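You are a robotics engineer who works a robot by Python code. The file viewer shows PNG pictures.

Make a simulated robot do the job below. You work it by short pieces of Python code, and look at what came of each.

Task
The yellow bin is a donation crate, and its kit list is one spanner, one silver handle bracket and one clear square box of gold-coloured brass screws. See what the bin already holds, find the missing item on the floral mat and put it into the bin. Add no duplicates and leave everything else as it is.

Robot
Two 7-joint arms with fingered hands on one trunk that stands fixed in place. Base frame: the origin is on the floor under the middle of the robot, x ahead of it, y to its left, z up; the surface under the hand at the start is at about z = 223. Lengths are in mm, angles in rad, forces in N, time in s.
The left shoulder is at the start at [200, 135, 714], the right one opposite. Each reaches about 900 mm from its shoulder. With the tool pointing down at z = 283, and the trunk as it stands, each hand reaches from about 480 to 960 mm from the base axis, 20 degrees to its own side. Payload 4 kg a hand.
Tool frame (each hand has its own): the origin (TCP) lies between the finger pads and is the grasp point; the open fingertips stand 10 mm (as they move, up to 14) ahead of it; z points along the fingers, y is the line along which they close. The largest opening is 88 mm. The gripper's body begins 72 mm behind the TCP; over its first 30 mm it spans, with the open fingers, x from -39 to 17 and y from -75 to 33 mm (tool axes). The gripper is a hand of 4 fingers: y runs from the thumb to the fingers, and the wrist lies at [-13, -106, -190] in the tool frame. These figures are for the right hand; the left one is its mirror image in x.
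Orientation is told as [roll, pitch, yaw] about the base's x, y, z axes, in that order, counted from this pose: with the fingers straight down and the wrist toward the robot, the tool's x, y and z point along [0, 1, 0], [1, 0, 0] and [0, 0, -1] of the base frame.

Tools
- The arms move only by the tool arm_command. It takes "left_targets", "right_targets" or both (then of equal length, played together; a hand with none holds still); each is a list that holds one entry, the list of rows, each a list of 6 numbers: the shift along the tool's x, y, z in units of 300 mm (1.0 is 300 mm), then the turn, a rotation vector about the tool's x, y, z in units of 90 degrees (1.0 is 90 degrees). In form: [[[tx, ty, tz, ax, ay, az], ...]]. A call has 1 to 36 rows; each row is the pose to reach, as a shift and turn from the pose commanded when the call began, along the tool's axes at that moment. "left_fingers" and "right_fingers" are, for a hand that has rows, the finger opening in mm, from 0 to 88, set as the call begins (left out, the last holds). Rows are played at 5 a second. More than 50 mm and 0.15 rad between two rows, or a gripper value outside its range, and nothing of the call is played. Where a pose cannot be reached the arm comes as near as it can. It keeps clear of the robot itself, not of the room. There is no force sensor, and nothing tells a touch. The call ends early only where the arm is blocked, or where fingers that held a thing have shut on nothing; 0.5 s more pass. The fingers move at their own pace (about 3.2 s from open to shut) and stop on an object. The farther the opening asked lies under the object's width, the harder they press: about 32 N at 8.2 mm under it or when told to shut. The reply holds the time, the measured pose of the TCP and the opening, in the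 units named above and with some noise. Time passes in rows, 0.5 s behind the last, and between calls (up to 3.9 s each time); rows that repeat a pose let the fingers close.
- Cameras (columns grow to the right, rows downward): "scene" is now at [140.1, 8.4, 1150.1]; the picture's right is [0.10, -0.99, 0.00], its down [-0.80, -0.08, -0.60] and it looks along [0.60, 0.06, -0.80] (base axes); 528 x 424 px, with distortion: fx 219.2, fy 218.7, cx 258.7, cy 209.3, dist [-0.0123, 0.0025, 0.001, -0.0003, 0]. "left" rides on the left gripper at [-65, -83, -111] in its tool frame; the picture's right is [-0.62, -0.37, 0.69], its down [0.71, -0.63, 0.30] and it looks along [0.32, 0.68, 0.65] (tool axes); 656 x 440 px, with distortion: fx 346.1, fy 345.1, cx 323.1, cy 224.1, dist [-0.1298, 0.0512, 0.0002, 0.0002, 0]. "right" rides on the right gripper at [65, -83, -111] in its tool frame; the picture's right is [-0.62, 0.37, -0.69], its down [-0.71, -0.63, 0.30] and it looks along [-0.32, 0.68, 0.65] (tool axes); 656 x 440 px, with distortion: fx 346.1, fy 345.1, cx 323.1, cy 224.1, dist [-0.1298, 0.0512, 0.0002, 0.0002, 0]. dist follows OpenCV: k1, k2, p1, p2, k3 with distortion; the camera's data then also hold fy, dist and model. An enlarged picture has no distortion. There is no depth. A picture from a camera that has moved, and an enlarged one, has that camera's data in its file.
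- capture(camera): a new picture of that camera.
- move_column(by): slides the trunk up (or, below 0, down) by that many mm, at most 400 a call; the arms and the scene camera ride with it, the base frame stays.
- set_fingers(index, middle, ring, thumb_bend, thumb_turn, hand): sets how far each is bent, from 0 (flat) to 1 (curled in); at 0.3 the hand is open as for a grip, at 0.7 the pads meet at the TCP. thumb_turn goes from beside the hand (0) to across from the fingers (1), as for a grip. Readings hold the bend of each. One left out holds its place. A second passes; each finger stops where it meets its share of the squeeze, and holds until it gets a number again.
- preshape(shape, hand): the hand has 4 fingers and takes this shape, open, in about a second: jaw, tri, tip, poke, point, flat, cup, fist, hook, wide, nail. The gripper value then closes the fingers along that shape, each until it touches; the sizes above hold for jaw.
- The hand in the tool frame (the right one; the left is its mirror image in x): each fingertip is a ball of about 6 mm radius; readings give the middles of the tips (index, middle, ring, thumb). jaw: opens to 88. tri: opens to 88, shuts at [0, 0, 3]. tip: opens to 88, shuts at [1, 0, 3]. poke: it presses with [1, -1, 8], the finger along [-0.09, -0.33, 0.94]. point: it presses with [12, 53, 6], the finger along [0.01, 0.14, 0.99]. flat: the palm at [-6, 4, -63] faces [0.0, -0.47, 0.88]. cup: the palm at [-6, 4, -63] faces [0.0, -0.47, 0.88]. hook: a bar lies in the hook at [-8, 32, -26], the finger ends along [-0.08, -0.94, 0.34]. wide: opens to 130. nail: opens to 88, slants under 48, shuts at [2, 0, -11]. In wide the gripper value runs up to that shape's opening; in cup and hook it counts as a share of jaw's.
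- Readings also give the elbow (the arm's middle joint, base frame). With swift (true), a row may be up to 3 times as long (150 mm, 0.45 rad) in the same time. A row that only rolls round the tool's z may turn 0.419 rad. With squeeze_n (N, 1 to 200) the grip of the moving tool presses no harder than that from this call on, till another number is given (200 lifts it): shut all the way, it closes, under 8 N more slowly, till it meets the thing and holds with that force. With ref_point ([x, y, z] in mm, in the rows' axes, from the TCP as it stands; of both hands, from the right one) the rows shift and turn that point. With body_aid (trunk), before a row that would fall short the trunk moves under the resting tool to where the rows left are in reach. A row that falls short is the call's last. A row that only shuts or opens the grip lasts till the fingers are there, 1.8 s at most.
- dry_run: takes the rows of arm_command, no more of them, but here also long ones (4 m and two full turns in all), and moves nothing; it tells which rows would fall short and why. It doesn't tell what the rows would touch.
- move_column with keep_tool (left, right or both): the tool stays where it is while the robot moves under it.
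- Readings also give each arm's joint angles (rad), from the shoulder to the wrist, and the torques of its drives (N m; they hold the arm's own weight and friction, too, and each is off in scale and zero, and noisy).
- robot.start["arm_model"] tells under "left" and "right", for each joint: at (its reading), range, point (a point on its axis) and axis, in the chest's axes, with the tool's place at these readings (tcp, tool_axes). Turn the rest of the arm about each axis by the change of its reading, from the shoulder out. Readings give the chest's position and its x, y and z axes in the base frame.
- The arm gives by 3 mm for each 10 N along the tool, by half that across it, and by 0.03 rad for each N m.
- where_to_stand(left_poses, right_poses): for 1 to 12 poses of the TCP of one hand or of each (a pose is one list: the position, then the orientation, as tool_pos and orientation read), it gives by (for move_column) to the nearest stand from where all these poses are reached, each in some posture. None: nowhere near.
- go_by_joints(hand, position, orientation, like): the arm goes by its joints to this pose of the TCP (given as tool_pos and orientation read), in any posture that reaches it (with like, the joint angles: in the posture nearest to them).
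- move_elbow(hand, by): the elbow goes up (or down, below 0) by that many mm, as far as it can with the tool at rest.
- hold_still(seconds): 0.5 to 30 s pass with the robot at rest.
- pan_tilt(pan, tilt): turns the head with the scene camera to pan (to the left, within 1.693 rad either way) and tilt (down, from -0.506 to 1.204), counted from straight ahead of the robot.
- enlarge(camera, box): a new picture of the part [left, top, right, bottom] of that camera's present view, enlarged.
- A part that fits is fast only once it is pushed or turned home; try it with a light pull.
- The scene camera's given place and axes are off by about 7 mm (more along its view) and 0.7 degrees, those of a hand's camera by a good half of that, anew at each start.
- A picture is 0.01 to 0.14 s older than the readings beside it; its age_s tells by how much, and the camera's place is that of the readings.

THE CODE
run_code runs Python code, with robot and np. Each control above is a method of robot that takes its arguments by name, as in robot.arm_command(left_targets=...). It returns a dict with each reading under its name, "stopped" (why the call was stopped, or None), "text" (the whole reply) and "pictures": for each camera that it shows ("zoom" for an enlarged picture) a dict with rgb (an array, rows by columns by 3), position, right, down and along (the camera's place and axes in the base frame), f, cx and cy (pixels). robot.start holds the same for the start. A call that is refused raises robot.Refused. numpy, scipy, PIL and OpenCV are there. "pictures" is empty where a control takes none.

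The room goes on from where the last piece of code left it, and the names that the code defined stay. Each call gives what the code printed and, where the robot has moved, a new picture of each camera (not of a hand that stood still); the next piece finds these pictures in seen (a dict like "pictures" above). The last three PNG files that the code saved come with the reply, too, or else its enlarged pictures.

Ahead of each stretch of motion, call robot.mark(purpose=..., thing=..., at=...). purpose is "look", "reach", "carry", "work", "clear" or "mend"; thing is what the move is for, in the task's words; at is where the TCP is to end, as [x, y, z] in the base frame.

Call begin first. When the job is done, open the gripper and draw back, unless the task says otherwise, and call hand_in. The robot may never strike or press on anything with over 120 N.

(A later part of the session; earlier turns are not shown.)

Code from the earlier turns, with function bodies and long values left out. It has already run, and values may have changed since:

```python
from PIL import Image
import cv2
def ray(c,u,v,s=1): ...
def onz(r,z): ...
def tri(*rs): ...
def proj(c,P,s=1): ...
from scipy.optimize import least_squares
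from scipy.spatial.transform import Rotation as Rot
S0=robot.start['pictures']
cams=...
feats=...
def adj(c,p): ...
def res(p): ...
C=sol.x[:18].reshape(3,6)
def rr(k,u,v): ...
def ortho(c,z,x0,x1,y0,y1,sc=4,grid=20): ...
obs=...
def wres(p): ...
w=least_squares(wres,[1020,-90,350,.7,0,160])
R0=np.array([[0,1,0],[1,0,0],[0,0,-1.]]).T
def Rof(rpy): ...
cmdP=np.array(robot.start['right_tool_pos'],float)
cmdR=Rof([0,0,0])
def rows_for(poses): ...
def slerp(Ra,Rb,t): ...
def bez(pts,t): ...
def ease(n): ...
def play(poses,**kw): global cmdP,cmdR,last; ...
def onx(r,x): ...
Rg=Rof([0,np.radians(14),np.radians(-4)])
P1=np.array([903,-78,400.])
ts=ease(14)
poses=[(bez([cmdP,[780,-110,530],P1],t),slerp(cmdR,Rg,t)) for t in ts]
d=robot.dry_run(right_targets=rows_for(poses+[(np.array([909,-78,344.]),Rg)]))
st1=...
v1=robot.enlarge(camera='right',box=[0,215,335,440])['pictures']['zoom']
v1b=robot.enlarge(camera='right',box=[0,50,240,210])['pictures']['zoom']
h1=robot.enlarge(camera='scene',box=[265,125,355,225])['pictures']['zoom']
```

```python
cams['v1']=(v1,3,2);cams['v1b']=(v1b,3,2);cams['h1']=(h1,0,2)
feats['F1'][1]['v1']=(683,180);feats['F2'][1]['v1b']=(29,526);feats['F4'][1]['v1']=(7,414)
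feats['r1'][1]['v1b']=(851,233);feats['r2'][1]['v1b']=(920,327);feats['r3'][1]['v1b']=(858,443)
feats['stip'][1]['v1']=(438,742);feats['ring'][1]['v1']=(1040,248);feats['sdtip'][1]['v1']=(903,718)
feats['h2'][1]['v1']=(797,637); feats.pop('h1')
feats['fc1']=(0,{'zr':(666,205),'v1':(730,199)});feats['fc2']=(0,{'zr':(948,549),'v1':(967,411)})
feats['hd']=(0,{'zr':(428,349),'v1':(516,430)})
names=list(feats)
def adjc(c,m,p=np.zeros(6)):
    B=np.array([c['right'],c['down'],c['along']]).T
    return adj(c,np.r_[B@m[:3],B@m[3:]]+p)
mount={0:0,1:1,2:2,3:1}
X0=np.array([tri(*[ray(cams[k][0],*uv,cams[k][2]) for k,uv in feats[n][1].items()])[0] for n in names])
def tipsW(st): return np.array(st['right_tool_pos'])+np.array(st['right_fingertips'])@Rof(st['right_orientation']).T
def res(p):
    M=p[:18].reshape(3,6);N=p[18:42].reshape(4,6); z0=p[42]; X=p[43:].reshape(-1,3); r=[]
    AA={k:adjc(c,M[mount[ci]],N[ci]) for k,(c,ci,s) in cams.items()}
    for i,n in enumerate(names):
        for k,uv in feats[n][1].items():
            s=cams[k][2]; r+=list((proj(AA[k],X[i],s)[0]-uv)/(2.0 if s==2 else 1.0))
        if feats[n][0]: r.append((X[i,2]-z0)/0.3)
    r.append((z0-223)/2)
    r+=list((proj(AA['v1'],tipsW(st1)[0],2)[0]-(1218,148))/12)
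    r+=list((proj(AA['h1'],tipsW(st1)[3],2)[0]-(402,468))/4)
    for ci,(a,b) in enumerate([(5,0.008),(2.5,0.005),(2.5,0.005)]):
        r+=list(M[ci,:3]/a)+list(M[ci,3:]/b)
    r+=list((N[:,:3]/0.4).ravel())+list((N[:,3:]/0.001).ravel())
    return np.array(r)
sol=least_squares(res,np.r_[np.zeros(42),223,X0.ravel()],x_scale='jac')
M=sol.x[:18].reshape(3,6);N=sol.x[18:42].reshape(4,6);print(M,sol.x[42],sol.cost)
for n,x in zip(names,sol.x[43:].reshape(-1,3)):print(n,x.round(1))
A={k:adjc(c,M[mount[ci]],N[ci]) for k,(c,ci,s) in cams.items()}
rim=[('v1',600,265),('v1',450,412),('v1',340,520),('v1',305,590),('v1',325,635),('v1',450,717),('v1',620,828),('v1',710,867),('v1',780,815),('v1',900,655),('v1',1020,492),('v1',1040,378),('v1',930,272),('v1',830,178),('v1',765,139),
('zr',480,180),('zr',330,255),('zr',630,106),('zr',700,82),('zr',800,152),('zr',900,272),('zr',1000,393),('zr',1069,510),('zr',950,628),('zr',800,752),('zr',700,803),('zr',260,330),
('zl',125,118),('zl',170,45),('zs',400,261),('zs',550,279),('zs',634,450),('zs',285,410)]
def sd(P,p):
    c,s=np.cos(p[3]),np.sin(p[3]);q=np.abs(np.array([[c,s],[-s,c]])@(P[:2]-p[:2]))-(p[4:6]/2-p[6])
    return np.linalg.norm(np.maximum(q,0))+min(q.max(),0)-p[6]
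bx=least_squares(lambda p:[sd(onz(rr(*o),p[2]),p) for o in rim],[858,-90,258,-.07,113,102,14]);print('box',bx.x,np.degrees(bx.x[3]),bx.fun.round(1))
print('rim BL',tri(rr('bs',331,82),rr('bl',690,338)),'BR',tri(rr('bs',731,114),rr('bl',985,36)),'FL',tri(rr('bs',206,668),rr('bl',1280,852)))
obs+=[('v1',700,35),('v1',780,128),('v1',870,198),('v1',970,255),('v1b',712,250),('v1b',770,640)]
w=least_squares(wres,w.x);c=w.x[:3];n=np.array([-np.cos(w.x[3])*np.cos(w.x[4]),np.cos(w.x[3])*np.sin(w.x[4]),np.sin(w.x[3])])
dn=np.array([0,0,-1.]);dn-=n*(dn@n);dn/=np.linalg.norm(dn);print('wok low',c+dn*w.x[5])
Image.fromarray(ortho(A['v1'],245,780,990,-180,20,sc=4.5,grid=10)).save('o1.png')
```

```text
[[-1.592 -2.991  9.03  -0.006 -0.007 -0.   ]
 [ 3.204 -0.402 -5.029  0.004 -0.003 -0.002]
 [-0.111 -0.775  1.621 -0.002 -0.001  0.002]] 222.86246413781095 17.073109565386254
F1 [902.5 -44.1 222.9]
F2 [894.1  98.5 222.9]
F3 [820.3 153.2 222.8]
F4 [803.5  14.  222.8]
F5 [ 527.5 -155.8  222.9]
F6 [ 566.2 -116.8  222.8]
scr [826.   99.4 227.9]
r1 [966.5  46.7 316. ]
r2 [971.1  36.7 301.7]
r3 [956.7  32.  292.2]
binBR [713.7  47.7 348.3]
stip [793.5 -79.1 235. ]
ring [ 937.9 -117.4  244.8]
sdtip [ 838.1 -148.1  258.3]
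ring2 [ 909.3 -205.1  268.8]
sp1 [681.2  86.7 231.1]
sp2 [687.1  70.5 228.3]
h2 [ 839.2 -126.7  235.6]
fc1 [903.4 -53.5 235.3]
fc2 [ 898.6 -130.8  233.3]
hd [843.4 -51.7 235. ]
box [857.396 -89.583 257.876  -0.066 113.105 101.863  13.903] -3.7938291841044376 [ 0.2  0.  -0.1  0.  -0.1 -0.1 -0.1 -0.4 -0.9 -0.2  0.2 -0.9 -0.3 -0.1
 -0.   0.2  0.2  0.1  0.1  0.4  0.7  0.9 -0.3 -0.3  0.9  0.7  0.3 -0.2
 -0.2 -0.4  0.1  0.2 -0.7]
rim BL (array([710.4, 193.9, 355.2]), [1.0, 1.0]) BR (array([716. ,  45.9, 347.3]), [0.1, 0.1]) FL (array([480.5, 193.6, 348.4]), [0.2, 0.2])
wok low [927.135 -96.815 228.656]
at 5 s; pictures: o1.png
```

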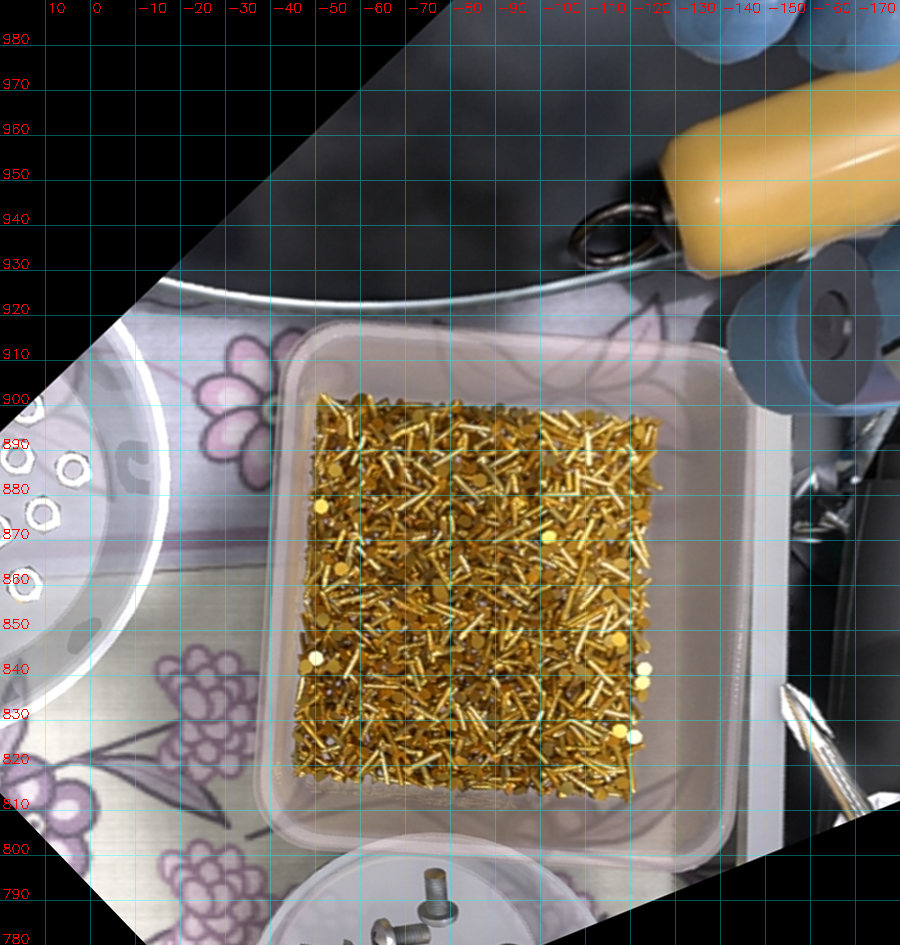

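```python
robot.mark(purpose='reach',thing='clear square box of brass screws',at=[909,-70,247])
st2=robot.move_column(by=-100);print(st2['text'])
cmdP=cmdP+[0,0,-100]
V2=robot.capture(camera='right')['pictures']['right']
v2=robot.enlarge(camera='right',box=[60,170,460,440])['pictures']['zoom']
def boxline(p,z,inset=0):
    pts=[];L,W,r=p[4]/2-inset,p[5]/2-inset,max(p[6]-inset,4)
    for k,(sx,sy) in enumerate([(1,1),(-1,1),(-1,-1),(1,-1)]):
        for a in np.linspace(0,np.pi/2,7)+k*np.pi/2: pts.append([sx*(L-r)+r*np.cos(a),sy*(W-r)+r*np.sin(a)])
    c,s=np.cos(p[3]),np.sin(p[3]);q=np.array(pts)@np.array([[c,s],[-s,c]])+p[:2]
    return np.c_[q,np.full(len(q),z)]
def show(c,name,lines=(),pts=(),s=2):
    im=cv2.resize(np.ascontiguousarray(c['rgb']),None,fx=s,fy=s,interpolation=cv2.INTER_CUBIC)
    for L in lines: cv2.polylines(im,[proj(c,L,s).round().astype(np.int32)],True,(0,255,0),1,cv2.LINE_AA)
    for P in pts: cv2.circle(im,tuple(int(a) for a in proj(c,P,s)[0].round()),3,(255,0,0),-1)
    Image.fromarray(im).save(name)
show(adjc(v2,M[1]),'v2.png',[boxline(bx.x,bx.x[2])],tipsW(st2))
print(tipsW(st2))
```

```text
time: 6.7
left_tool_pos: [556.2, 258.4, 458.5]
left_orientation: [0.0, 0.004, 0.0]
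left_grip_width: 87.7
left_shape: jaw
left_bend: [0.3, 0.3, 0.3, 0.3, 0.97]
left_fingertips: [[-4.4, 48.9, 1.6], [8.9, 48.8, 2.6], [23.1, 50.5, 0.2], [0.3, -50.0, 0.8]]
left_joint angles: [0.253, 0.346, -0.272, 2.503, 2.208, 0.471, -2.628]
left_joint torques: [-0.26, -9.32, -0.26, -3.44, 0.21, 0.53, -0.12]
left_elbow: [344.9, 185.3, 941.0]
right_tool_pos: [902.3, -77.5, 303.4]
right_orientation: [-0.005, 0.247, -0.069]
right_grip_width: 24.9
right_shape: wide
right_bend: [0.58, 0.59, 0.58, 0.59, 1.0]
right_fingertips: [[5.6, 19.3, 4.4], [-8.8, 17.9, 3.0], [-22.2, 19.6, -0.3], [-0.5, -18.4, 1.5]]
right_joint angles: [0.122, 1.396, 0.552, 0.815, 2.264, -0.698, -2.585]
right_joint torques: [-1.01, -22.7, 2.16, -3.69, -0.08, 0.39, -0.01]
right_elbow: [558.5, -158.0, 644.7]
trunk travel left (down, up): [-69.0, 701.0]
chest position: [201.0, 0.7, 614.6]
chest axes: [[1.0, 0.0, -0.0017], [0.0, 1.0, -0.0001], [0.0017, 0.0001, 1.0]]
head pan, tilt: [0.105, 0.925]
[[ 920.274  -73.151  294.388]
 [ 918.287  -87.441  296.157]
 [ 919.83  -100.963  299.006]
 [ 884.101  -76.751  306.447]]
at 7 s; pictures: scene, right, left, v2.png
```

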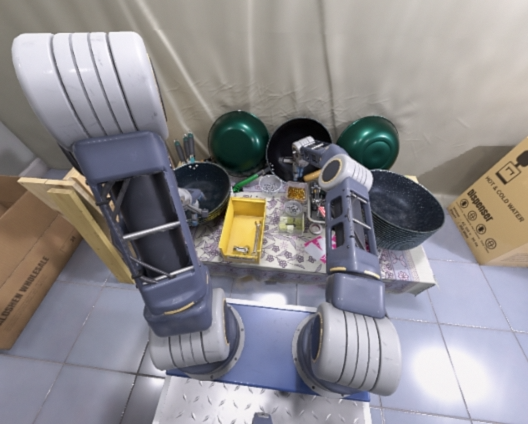

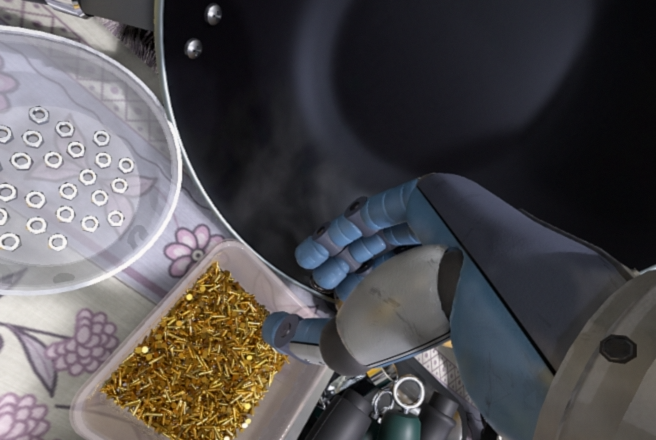

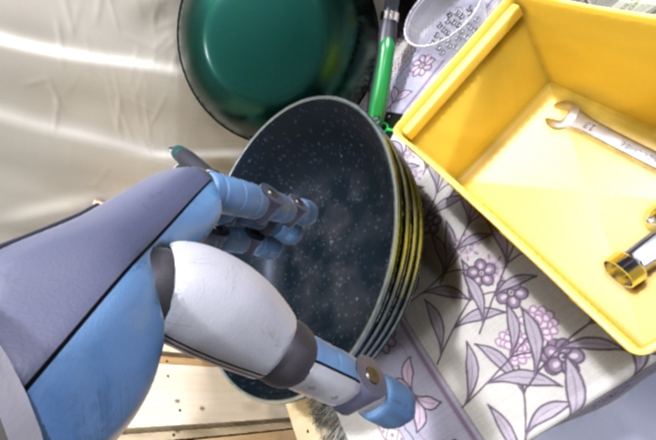

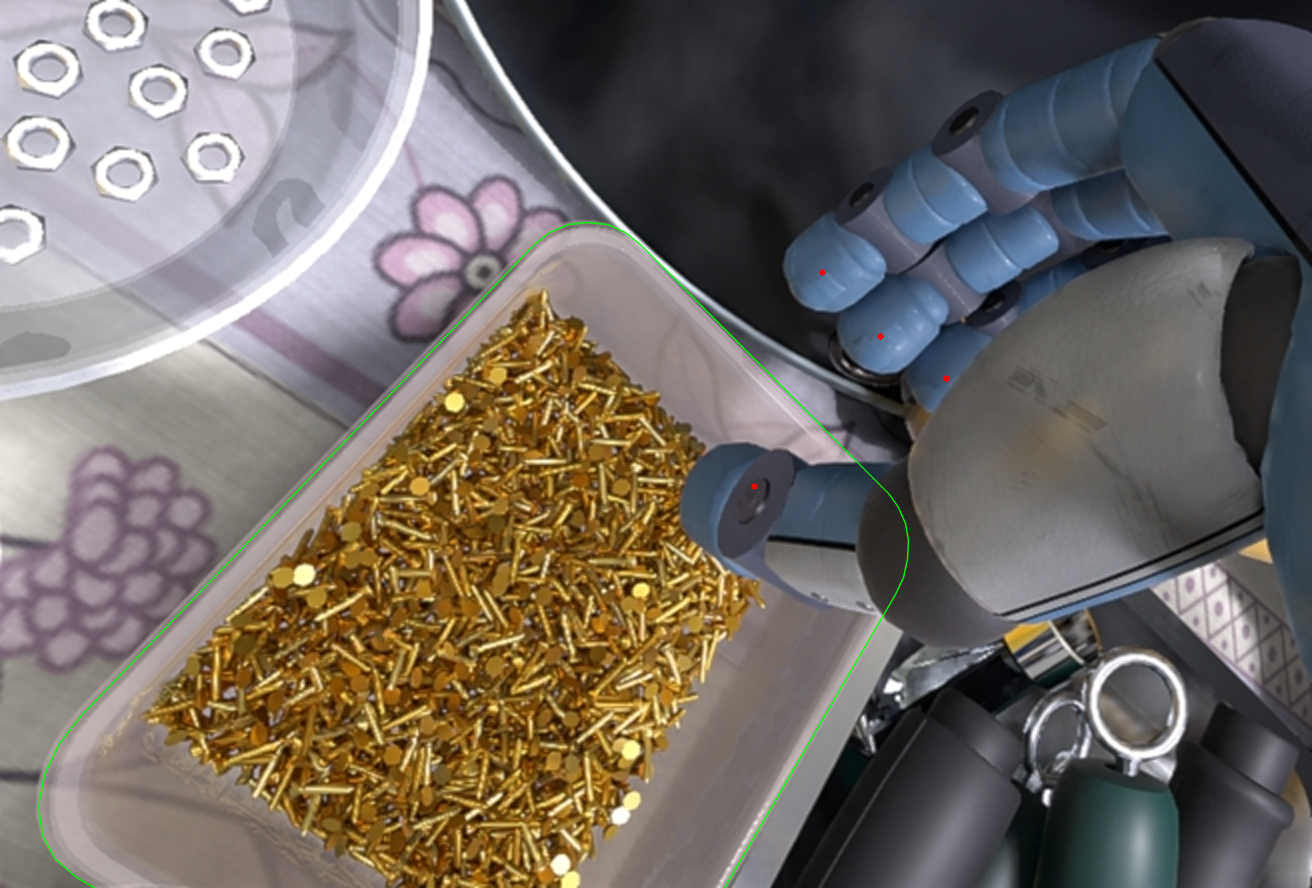

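```python
cmdP=np.array([902.3,-77.5,302.5])
pts=[[904,-75.5,299],[908,-72,290],[911,-70,279],[911.5,-70,267],[911,-70,257],[910,-70,250.5],[909,-70,247.5]]
poses=[(np.array(p,float),Rg) for p in pts]
d=robot.dry_run(right_targets=rows_for(poses));print(d['text'])
if d['text'].startswith('every row'):
    st3=play(poses,right_fingers=21)
    v3=robot.enlarge(camera='right',box=[60,170,460,440])['pictures']['zoom']
    show(adjc(v3,M[1]),'v3.png',[boxline(bx.x,bx.x[2])],tipsW(st3))
    h3=robot.enlarge(camera='scene',box=[265,150,335,215])['pictures']['zoom']
    show(adjc(h3,M[0]),'h3.png',[boxline(bx.x,bx.x[2])],tipsW(st3))
    print(tipsW(st3))
```

```text
every row is in reach
right fingertips at the last pose, as now bent (base frame): [[927.0, -66.0, 238.0], [925.0, -80.0, 239.0], [927.0, -94.0, 242.0], [890.0, -68.0, 249.0]]
stopped None
time 8.5
right_tool_pos [908.9, -69.4, 245.5]
right_orientation [-0.005, 0.247, -0.069]
right_grip_width 23.1
right_fingertips [[5.3, 15.9, 3.2], [-9.1, 15.8, 3.3], [-22.7, 16.1, 0.8], [-0.4, -17.1, 1.6]]
right_bend [0.61, 0.61, 0.61, 0.59, 1.0]
right_joint torques [-0.35, -23.46, 1.67, -3.41, -0.02, 0.4, -0.06]
chest position [200.9, 0.7, 614.5]
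[[923.858 -65.137 238.484]
 [922.762 -79.496 238.481]
 [922.741 -93.114 240.898]
 [891.941 -68.637 248.131]]
at 8 s; pictures: scene, right, v3.png, h3.png
```

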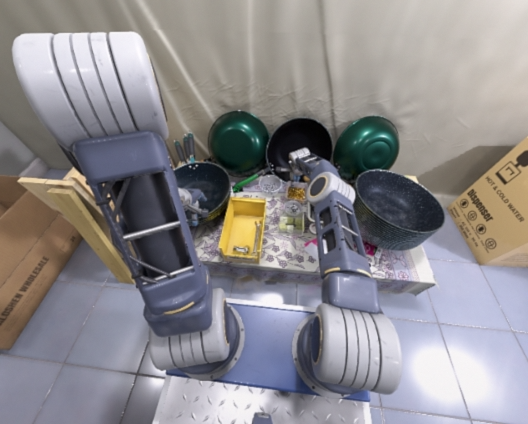

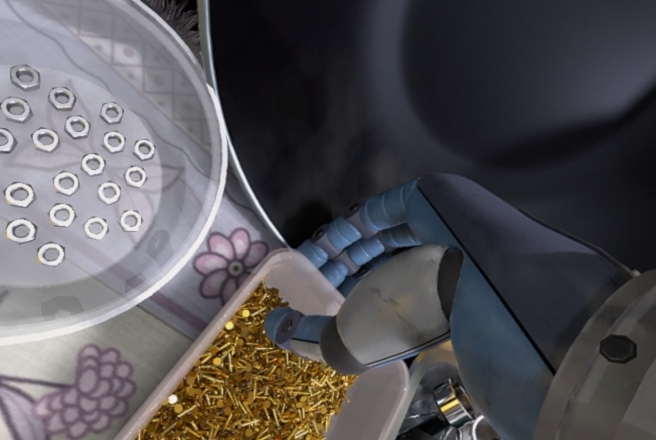

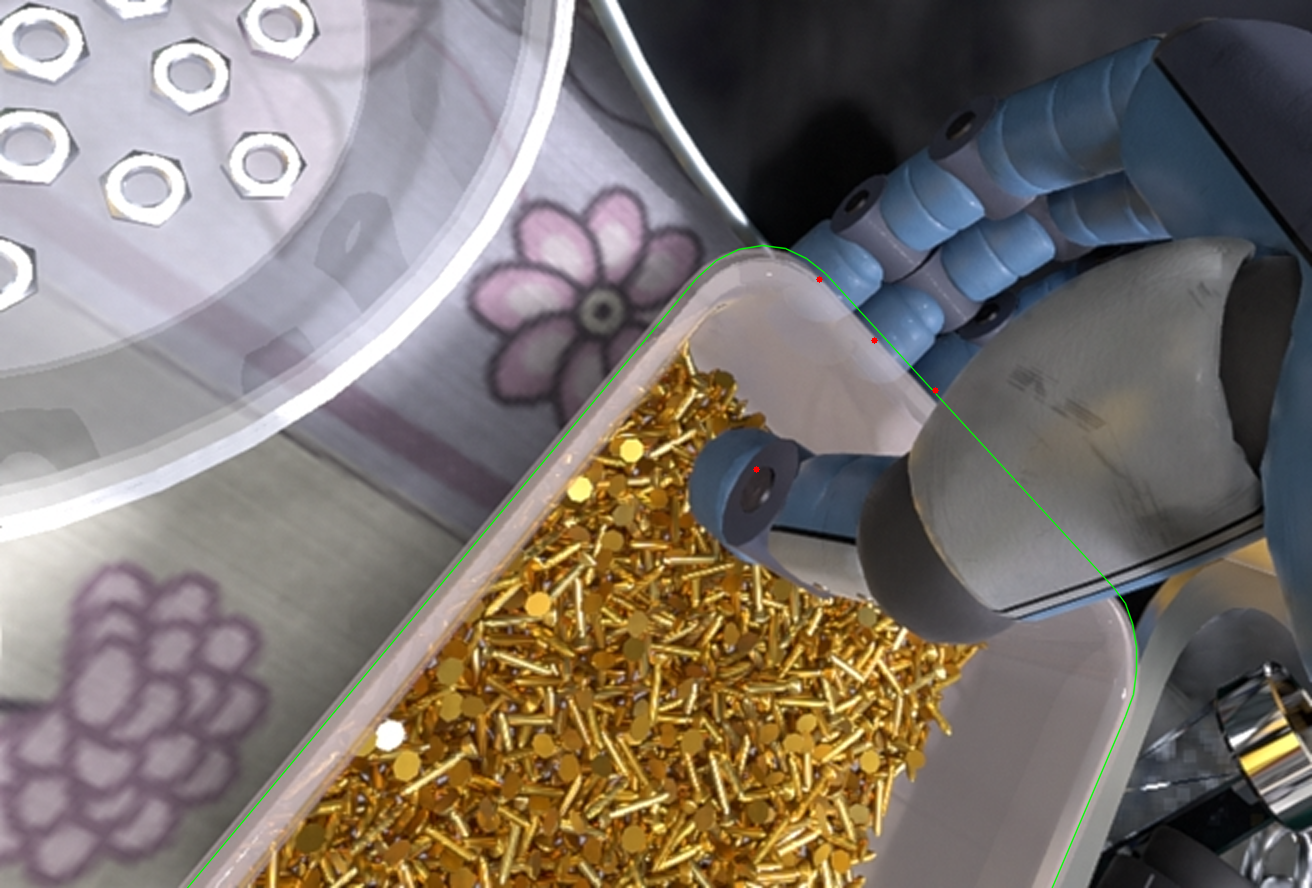

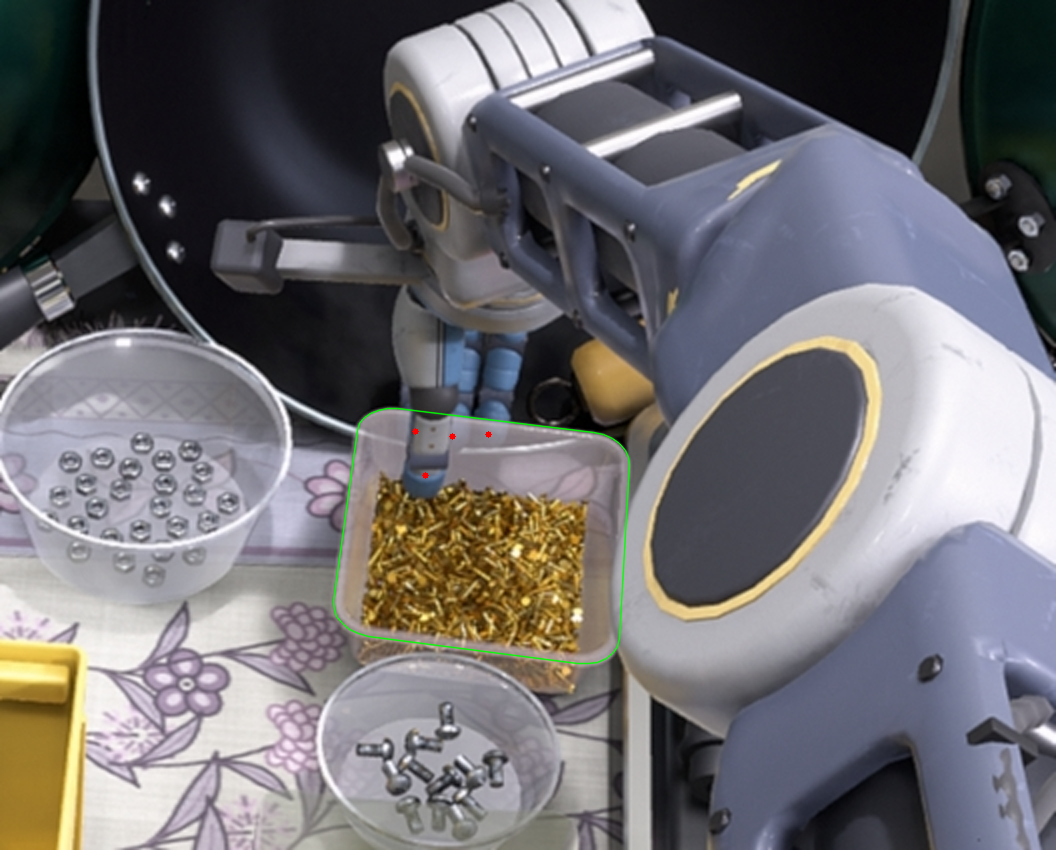

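```python
Pg=np.array([908.5,-73,247.5])
st4=play([(Pg,Rg)]*6,right_fingers=0)
def look(st,lines):
    v=robot.enlarge(camera='right',box=[60,170,460,440])['pictures']['zoom']
    show(adjc(v,M[1]),'v.png',lines,tipsW(st))
    sc=adjc(robot.capture(camera='scene')['pictures']['scene'],M[0])
    u=proj(sc,np.array(st['right_tool_pos'])+[-45,0,10])[0]
    h=robot.enlarge(camera='scene',box=[int(u[0]-35),int(u[1]-30),int(u[0]+35),int(u[1]+30)])['pictures']['zoom']
    show(adjc(h,M[0]),'h.png',lines,tipsW(st))
    return adjc(v,M[1]),adjc(h,M[0])
v4,h4=look(st4,[boxline(bx.x,bx.x[2])]);print(tipsW(st4))
```

```text
stopped None
time 10.1
right_tool_pos [908.9, -72.4, 244.5]
right_orientation [-0.007, 0.247, -0.069]
right_grip_width 1.2
right_fingertips [[4.7, 2.8, 1.4], [-9.0, 2.8, 1.8], [-23.0, 1.9, -0.1], [1.0, -5.8, 0.7]]
right_bend [0.71, 0.71, 0.71, 0.68, 1.0]
right_joint torques [-0.47, -24.4, 2.35, -3.51, 0.05, 0.49, 0.03]
chest position [201.0, 0.7, 614.5]
[[911.582 -67.884 242.426]
 [910.564 -81.549 242.131]
 [909.216 -95.475 244.289]
 [903.186 -71.008 245.233]]
at 11 s; pictures: scene, right, v.png, h.png
```

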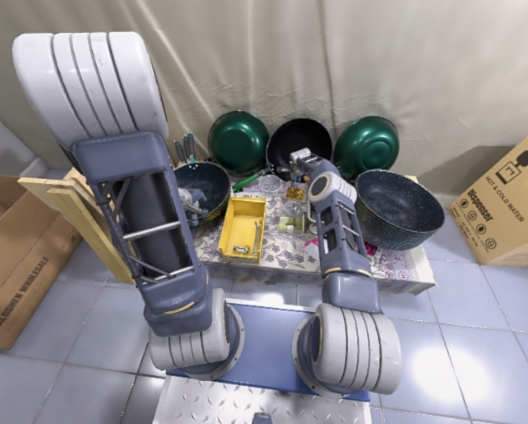

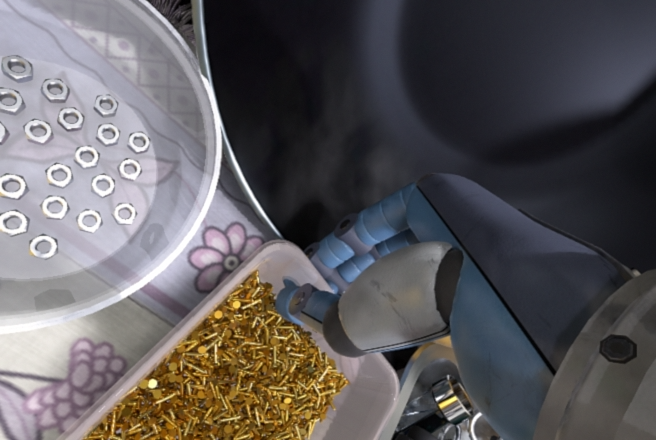

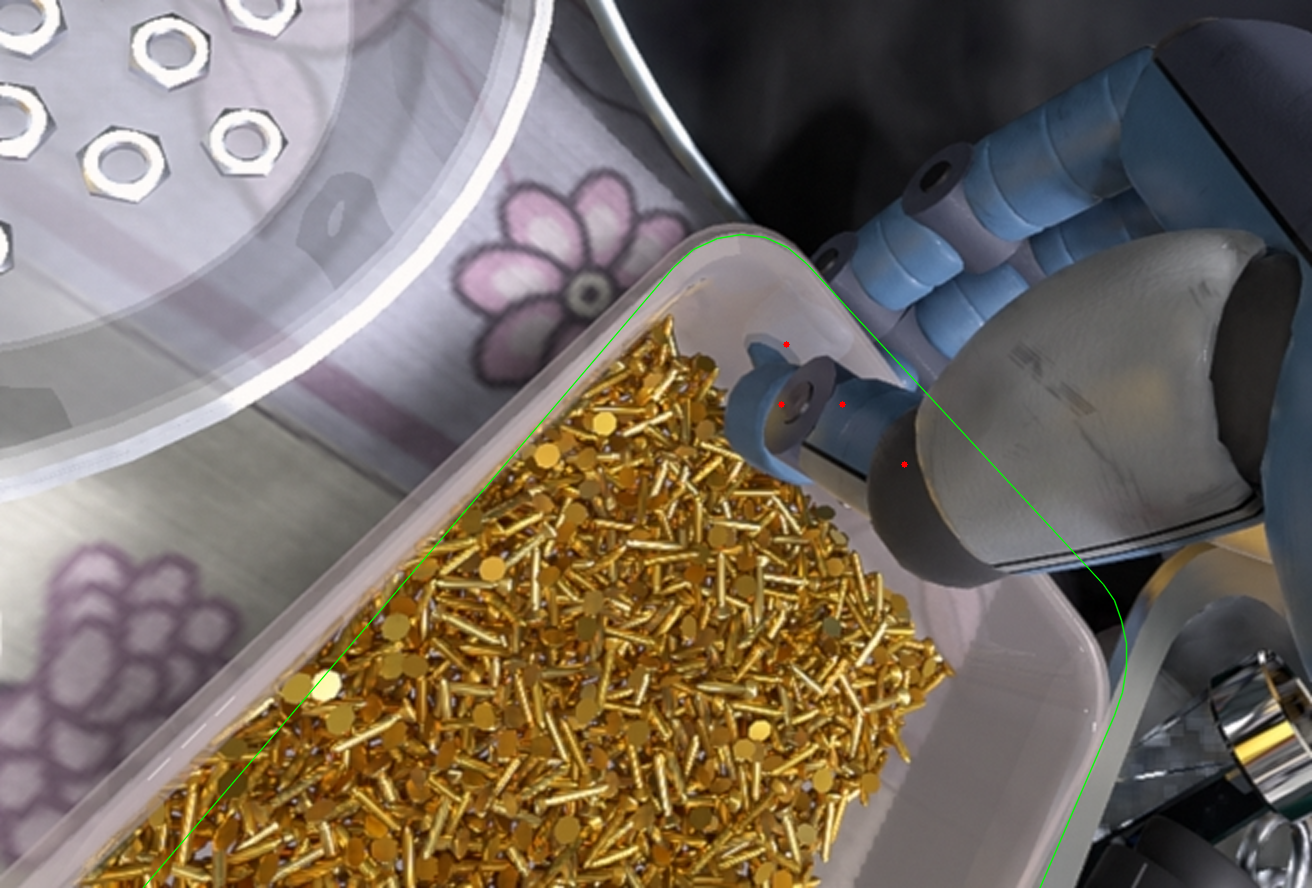

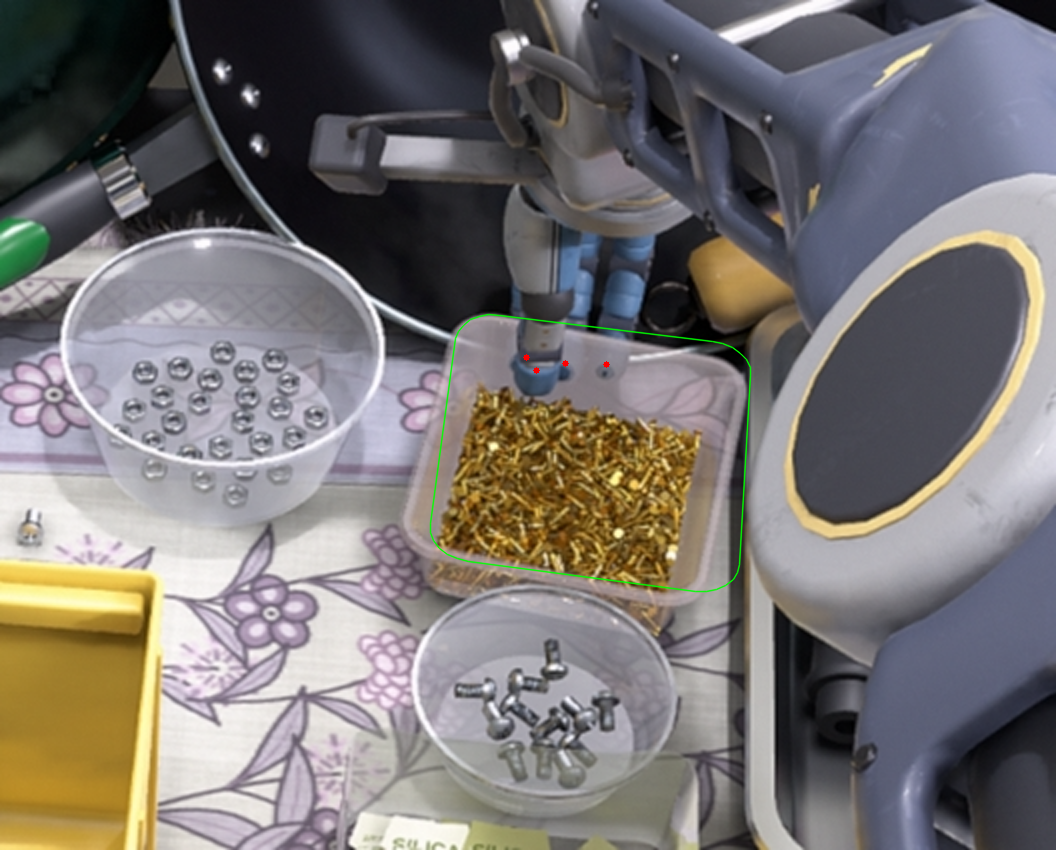

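```python
robot.mark(purpose='carry',thing='clear square box of brass screws',at=[660,150,250])
Pl=Pg+[1,2,50]
poses=[(Pg+(Pl-Pg)*t,Rg) for t in ease(8)]
st5=play(poses)
v5,h5=look(st5,[])
```

```text
stopped None
time 12.6
right_tool_pos [910.2, -71.0, 296.7]
right_orientation [-0.004, 0.244, -0.069]
right_grip_width 0.1
right_fingertips [[4.7, 3.5, 2.3], [-8.4, 2.0, 1.6], [-22.3, -0.2, -1.0], [1.6, -6.7, 0.7]]
right_bend [0.71, 0.71, 0.72, 0.68, 1.0]
right_joint torques [-1.4, -24.44, 3.19, -4.13, 0.1, 0.26, -0.05]
chest position [201.0, 0.7, 614.5]
at 13 s; pictures: scene, right, v.png, h.png
```

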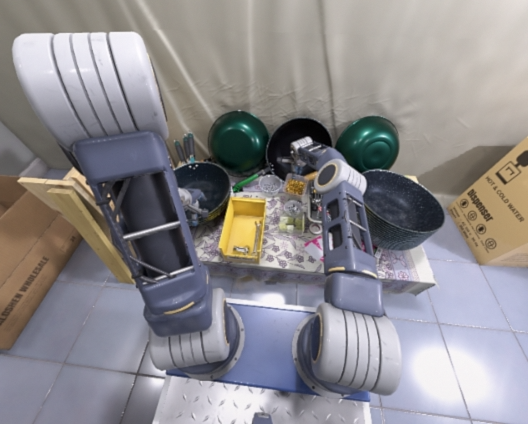

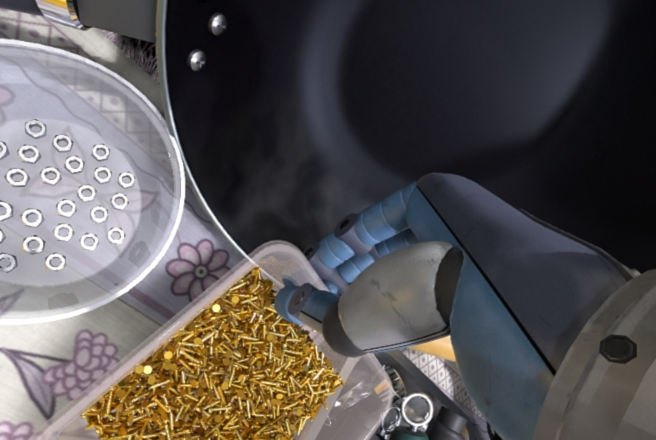

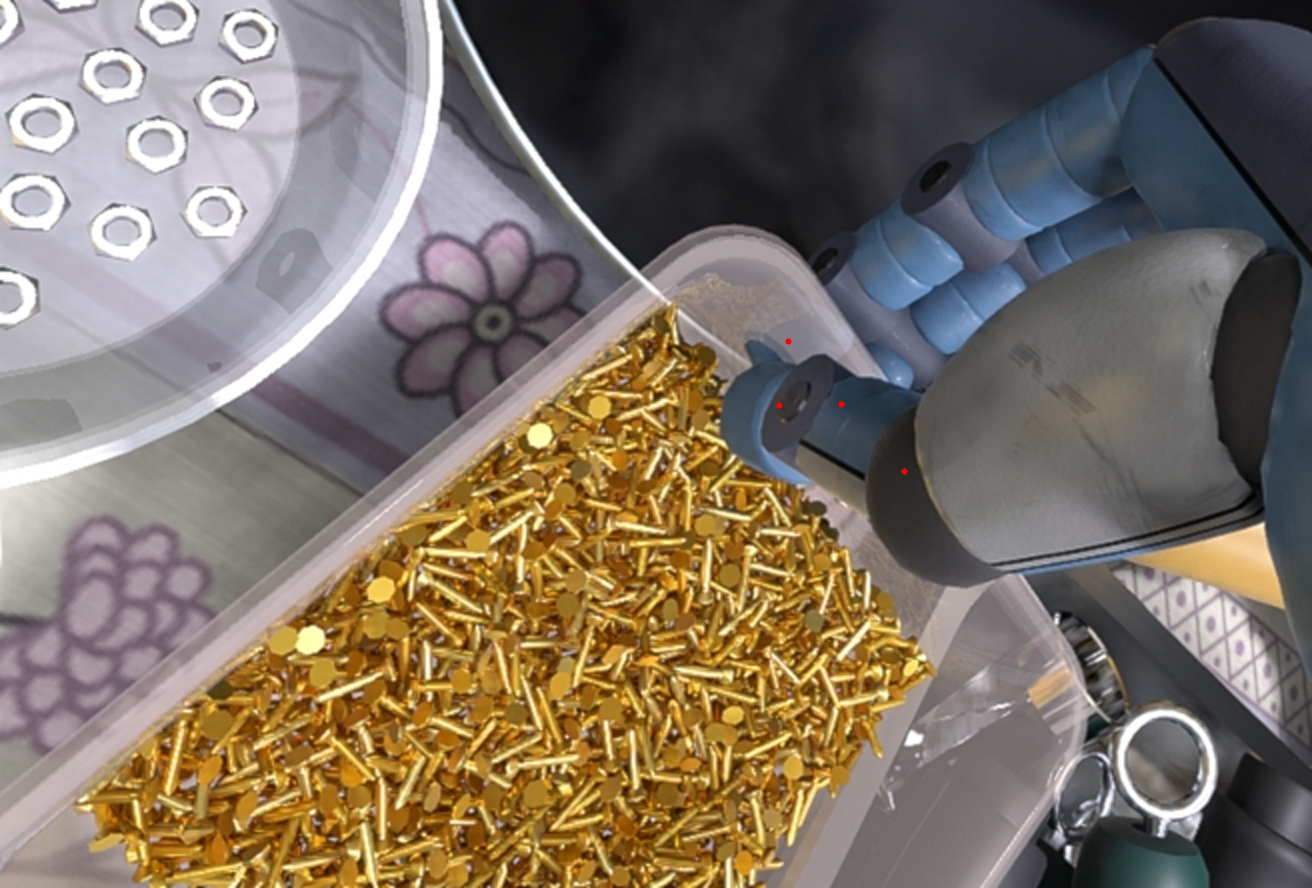

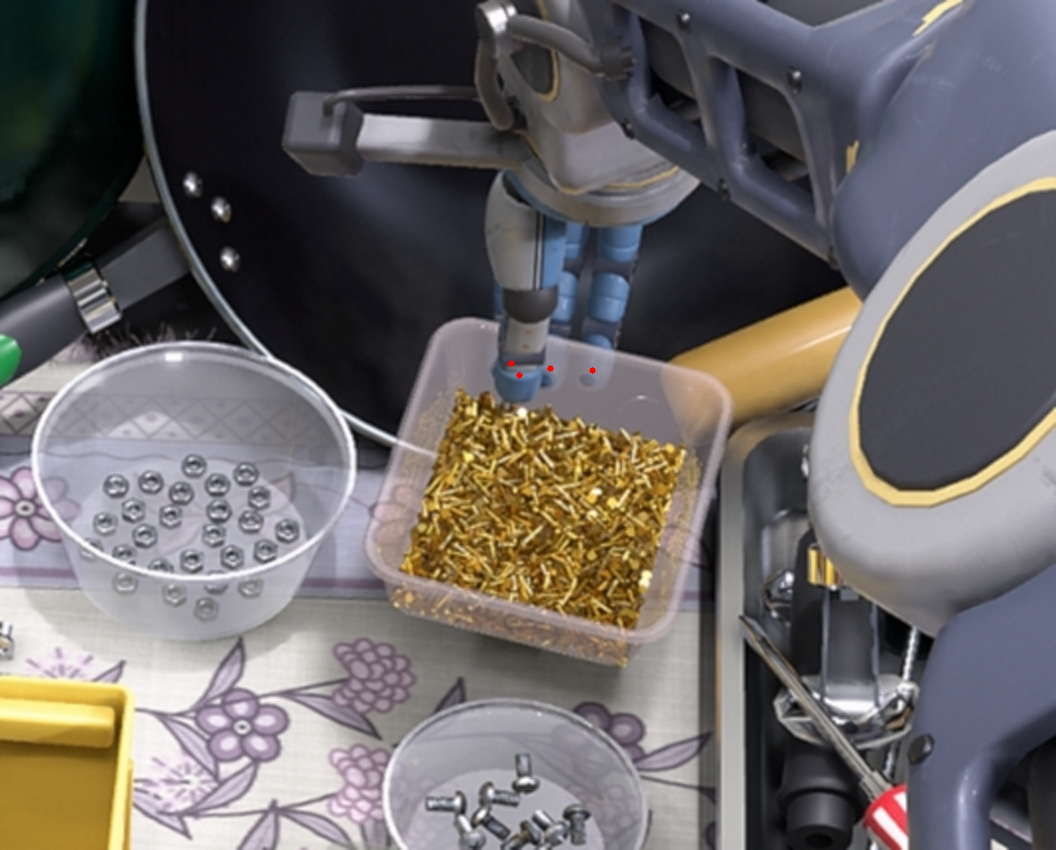

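```python
A['v2']=adjc(v2,M[1]);cams['v2']=(v2,3,2);A['v3']=adjc(v3,M[1]);cams['v3']=(v3,3,2)
bf={'a':dict(v1=(647,290),v2=(455,402),v3=(580,489),zr=(571,262)),'hd':dict(v1=(516,430),v2=(303,574),v3=(389,735),zr=(428,349)),'b':dict(v1=(816,453),v2=(640,590),v3=(788,736)),
'fc1':dict(v1=(730,199),v2=(543,291),v3=(685,340),zr=(666,205)),'fc2':dict(v1=(967,411),v2=(763,600),v3=(985,648),zr=(948,549)),'fc3':dict(v1=(386,542),v2=(147,716)),'h2':dict(v1=(797,637),v2=(626,808),zr=(741,697))}
Rb0=Rot.from_euler('z',bx.x[3]).as_matrix();Pb0=np.r_[bx.x[:2],223]
BF={}
for n,o in bf.items():
    p,e=tri(*[rr(k,*uv) for k,uv in o.items()]);BF[n]=Rb0.T@(p-Pb0);print(n,BF[n].round(1),e)
p0=np.r_[0,0,0,0,bx.x[4:]]
RIM=boxline(p0,35);BASE=boxline(p0,0,11)
def fitbox(st,views):
    T=np.array(st['right_tool_pos'])
    def f(p):
        R=Rot.from_euler('xyz',p[3:]).as_matrix()
        return np.concatenate([(proj(c,p[:3]+R@BF[n],2)[0]-uv) for c,o in views for n,uv in o.items()])
    s=least_squares(f,np.r_[T+[-50,-15,-22],0,0,0]);R=Rot.from_euler('xyz',s.x[3:]).as_matrix()
    print('box',s.x[:3].round(1),np.degrees(s.x[3:]).round(1),'rms',np.sqrt(np.mean(s.fun**2)).round(1))
    Rt=Rof(st['right_orientation']);print('in tool',Rt.T@(s.x[:3]-T),np.degrees(Rot.from_matrix(R0@Rt.T@R).as_euler('xyz')))
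    return s.x[:3],R,Rt.T@(s.x[:3]-T),Rt.T@R
Pb,Rb,pt,Rtb=fitbox(st5,[(v5,dict(a=(539,435),hd=(310,639),b=(732,716),fc1=(674,306),fc2=(933,672),fc3=(78,804))),(h5,dict(fc1=(461,391),fc2=(686,450),fc3=(402,568),h2=(646,577)))])
show(v5,'v.png',[Pb+RIM@Rb.T,Pb+BASE@Rb.T]);show(h5,'h.png',[Pb+RIM@Rb.T,Pb+BASE@Rb.T])
# hand outline in the tool frame
Rt=Rof(st5['right_orientation']);T=np.array(st5['right_tool_pos'])
for n,uv,x in [('DIP',(826,262),12),('PIP',(933,176),13),('MCP',(1160,55),12)]:
    o,d=ray(v5,*uv,2);print(n,onx((Rt.T@(o-T),Rt.T@d),x))
```

```text
a [18.1 37.9 13.1] [0.4, 0.5, 0.6, 0.3]
hd [-16.7  36.8  12.5] [0.3, 0.4, 0.5, 0.1]
b [ 14.  -15.6   9.6] [1.2, 1.4, 2.5]
fc1 [43.7 39.2 12.3] [0.2, 0.7, 0.5, 0.1]
fc2 [ 37.6 -37.2  15.7] [5.2, 9.2, 3.2, 2.1]
fc3 [-44.2  38.3   5.2] [0.3, 0.3]
h2 [-15.6 -38.4  12.7] [0.1, 0.4, 0.4]
box [858.7 -79.6 270.9] [  1.5  -2.2 -11.9] rms 8.2
in tool [-11.977 -43.014  37.341] [  3.775 -16.014  -8.376]
DIP [ 12.    9.  -10.1]
PIP [ 13.   19.2 -27.5]
MCP [ 12.   27.7 -61.5]
at 13 s; pictures: v.png, h.png
```

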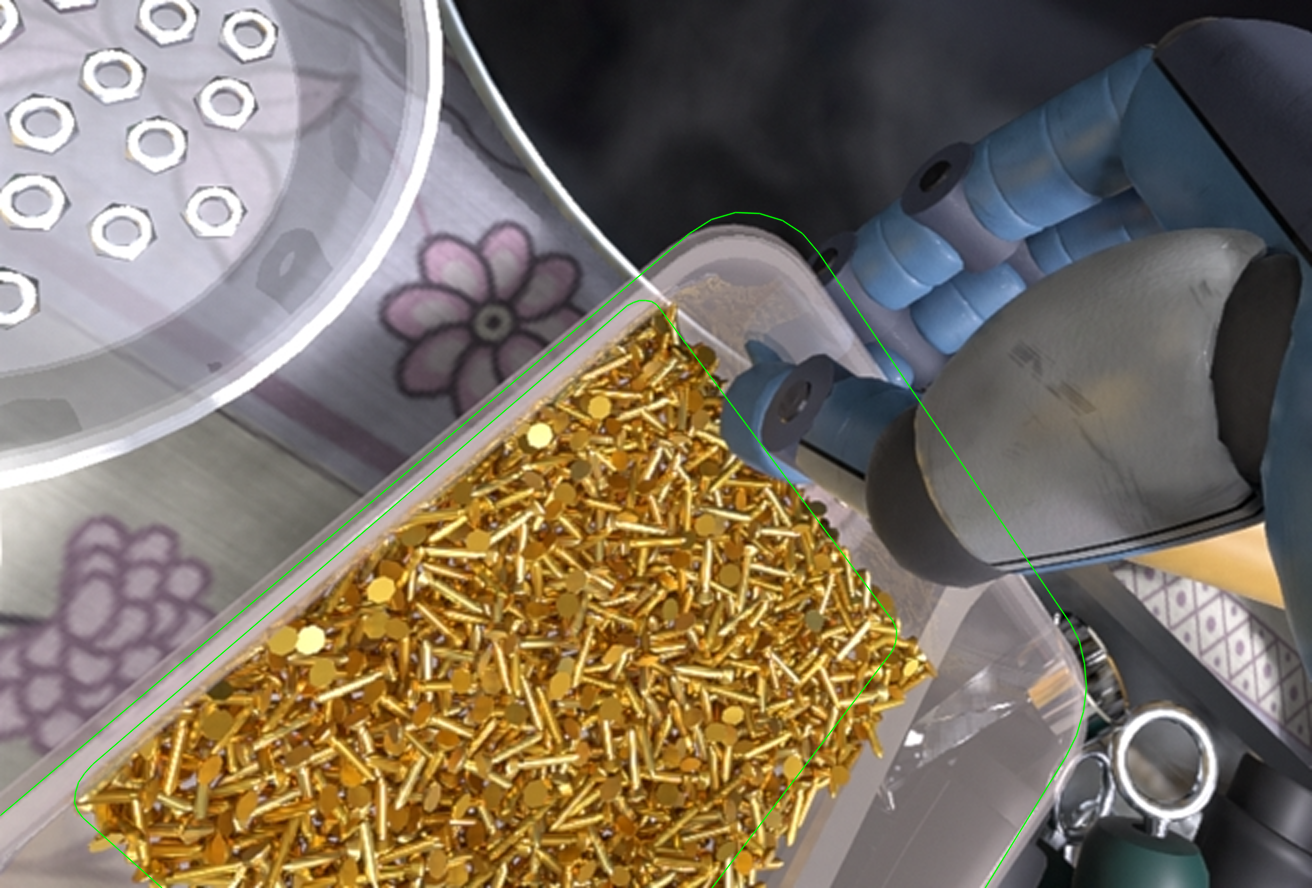

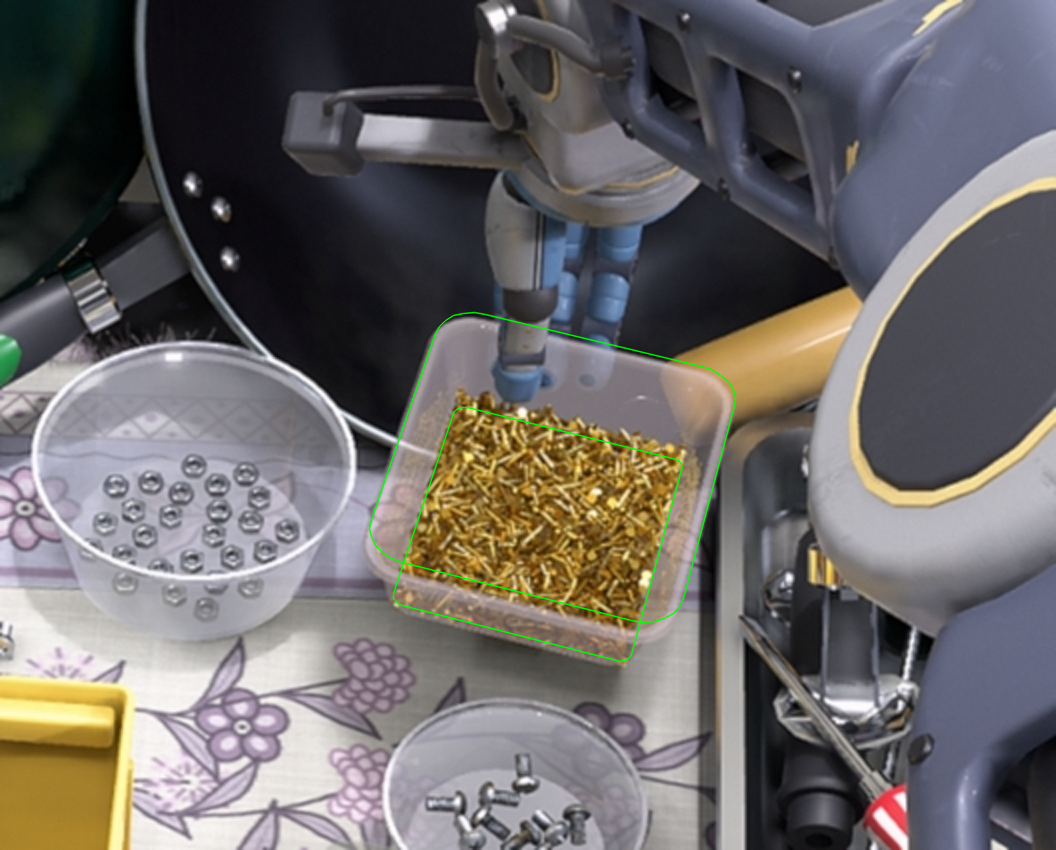

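```python
BF['fc2']=Rb0.T@(np.array([898.6,-130.8,233.3])-Pb0);BF['fc3']=Rb0.T@(onz(rr('v2',147,716),234)-Pb0);BF['b']=Rb0.T@(onz(rr('v2',640,590),235)-Pb0)
def fitbox(st,views):
    T=np.array(st['right_tool_pos'])
    def f(p):
        R=Rot.from_euler('xyz',p[3:]).as_matrix();r=[]
        for c,o,rim in views:
            for n,uv in o.items(): r+=list((proj(c,p[:3]+R@BF[n],2)[0]-uv)/5)
            for uv in rim:
                a,d=ray(c,*uv,2); r.append(sd(onz((R.T@(a-p[:3]),R.T@d),35),p0)/0.7)
        return np.array(r)
    s=least_squares(f,np.r_[T+[-50,-15,-22],0,0,0],loss='soft_l1');R=Rot.from_euler('xyz',s.x[3:]).as_matrix()
    print('box',s.x[:3].round(1),np.degrees(s.x[3:]).round(1),'rms',np.sqrt(np.mean(s.fun**2)).round(1))
    Rt=Rof(st['right_orientation']);print('in tool',Rt.T@(s.x[:3]-T),np.degrees(Rot.from_matrix(R0@Rt.T@R).as_euler('xyz')))
    return s.x[:3],R,Rt.T@(s.x[:3]-T),Rt.T@R
Pb,Rb,pt,Rtb=fitbox(st5,[(v5,dict(a=(539,435),hd=(310,639),b=(732,716),fc1=(674,306),fc2=(933,672),fc3=(78,804)),[(730,226),(600,305),(400,467),(200,628),(20,772),(860,337),(1050,615),(1087,715),(1010,850)]),
 (h5,dict(fc1=(461,391),fc2=(686,450),h2=(646,577)),[(470,318),(660,360),(733,410),(705,525),(645,642),(520,615),(365,545),(402,425)])])
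robot.mark(purpose='carry',thing='clear square box of brass screws',at=[660,150,250])
st6=robot.move_column(by=100);cmdP=cmdP+[0,0,100]
for k in ('stopped','right_tool_pos','right_orientation','right_grip_width','right_fingertips','left_tool_pos'):print(k,st6[k])
v6,h6=look(st6,[])
Rt=Rof(st6['right_orientation']);T=np.array(st6['right_tool_pos'])
show(v6,'v.png',[T+Rt@pt+RIM@(Rt@Rtb).T]);show(h6,'h.png',[T+Rt@pt+RIM@(Rt@Rtb).T])
```

```text
box [858.3 -80.4 268.1] [  0.2  -6.7 -12.4] rms 0.6
in tool [-12.839 -42.709  40.17 ] [  2.603 -20.459  -9.05 ]
stopped None
right_tool_pos [909.5, -70.3, 396.5]
right_orientation [-0.004, 0.244, -0.069]
right_grip_width 0.1
right_fingertips [[4.7, 3.5, 2.3], [-8.4, 2.0, 1.6], [-23.1, -0.2, -1.4], [1.6, -6.7, 0.7]]
left_tool_pos [556.0, 258.8, 557.4]
at 14 s; pictures: scene, right, left, v.png, h.png
```

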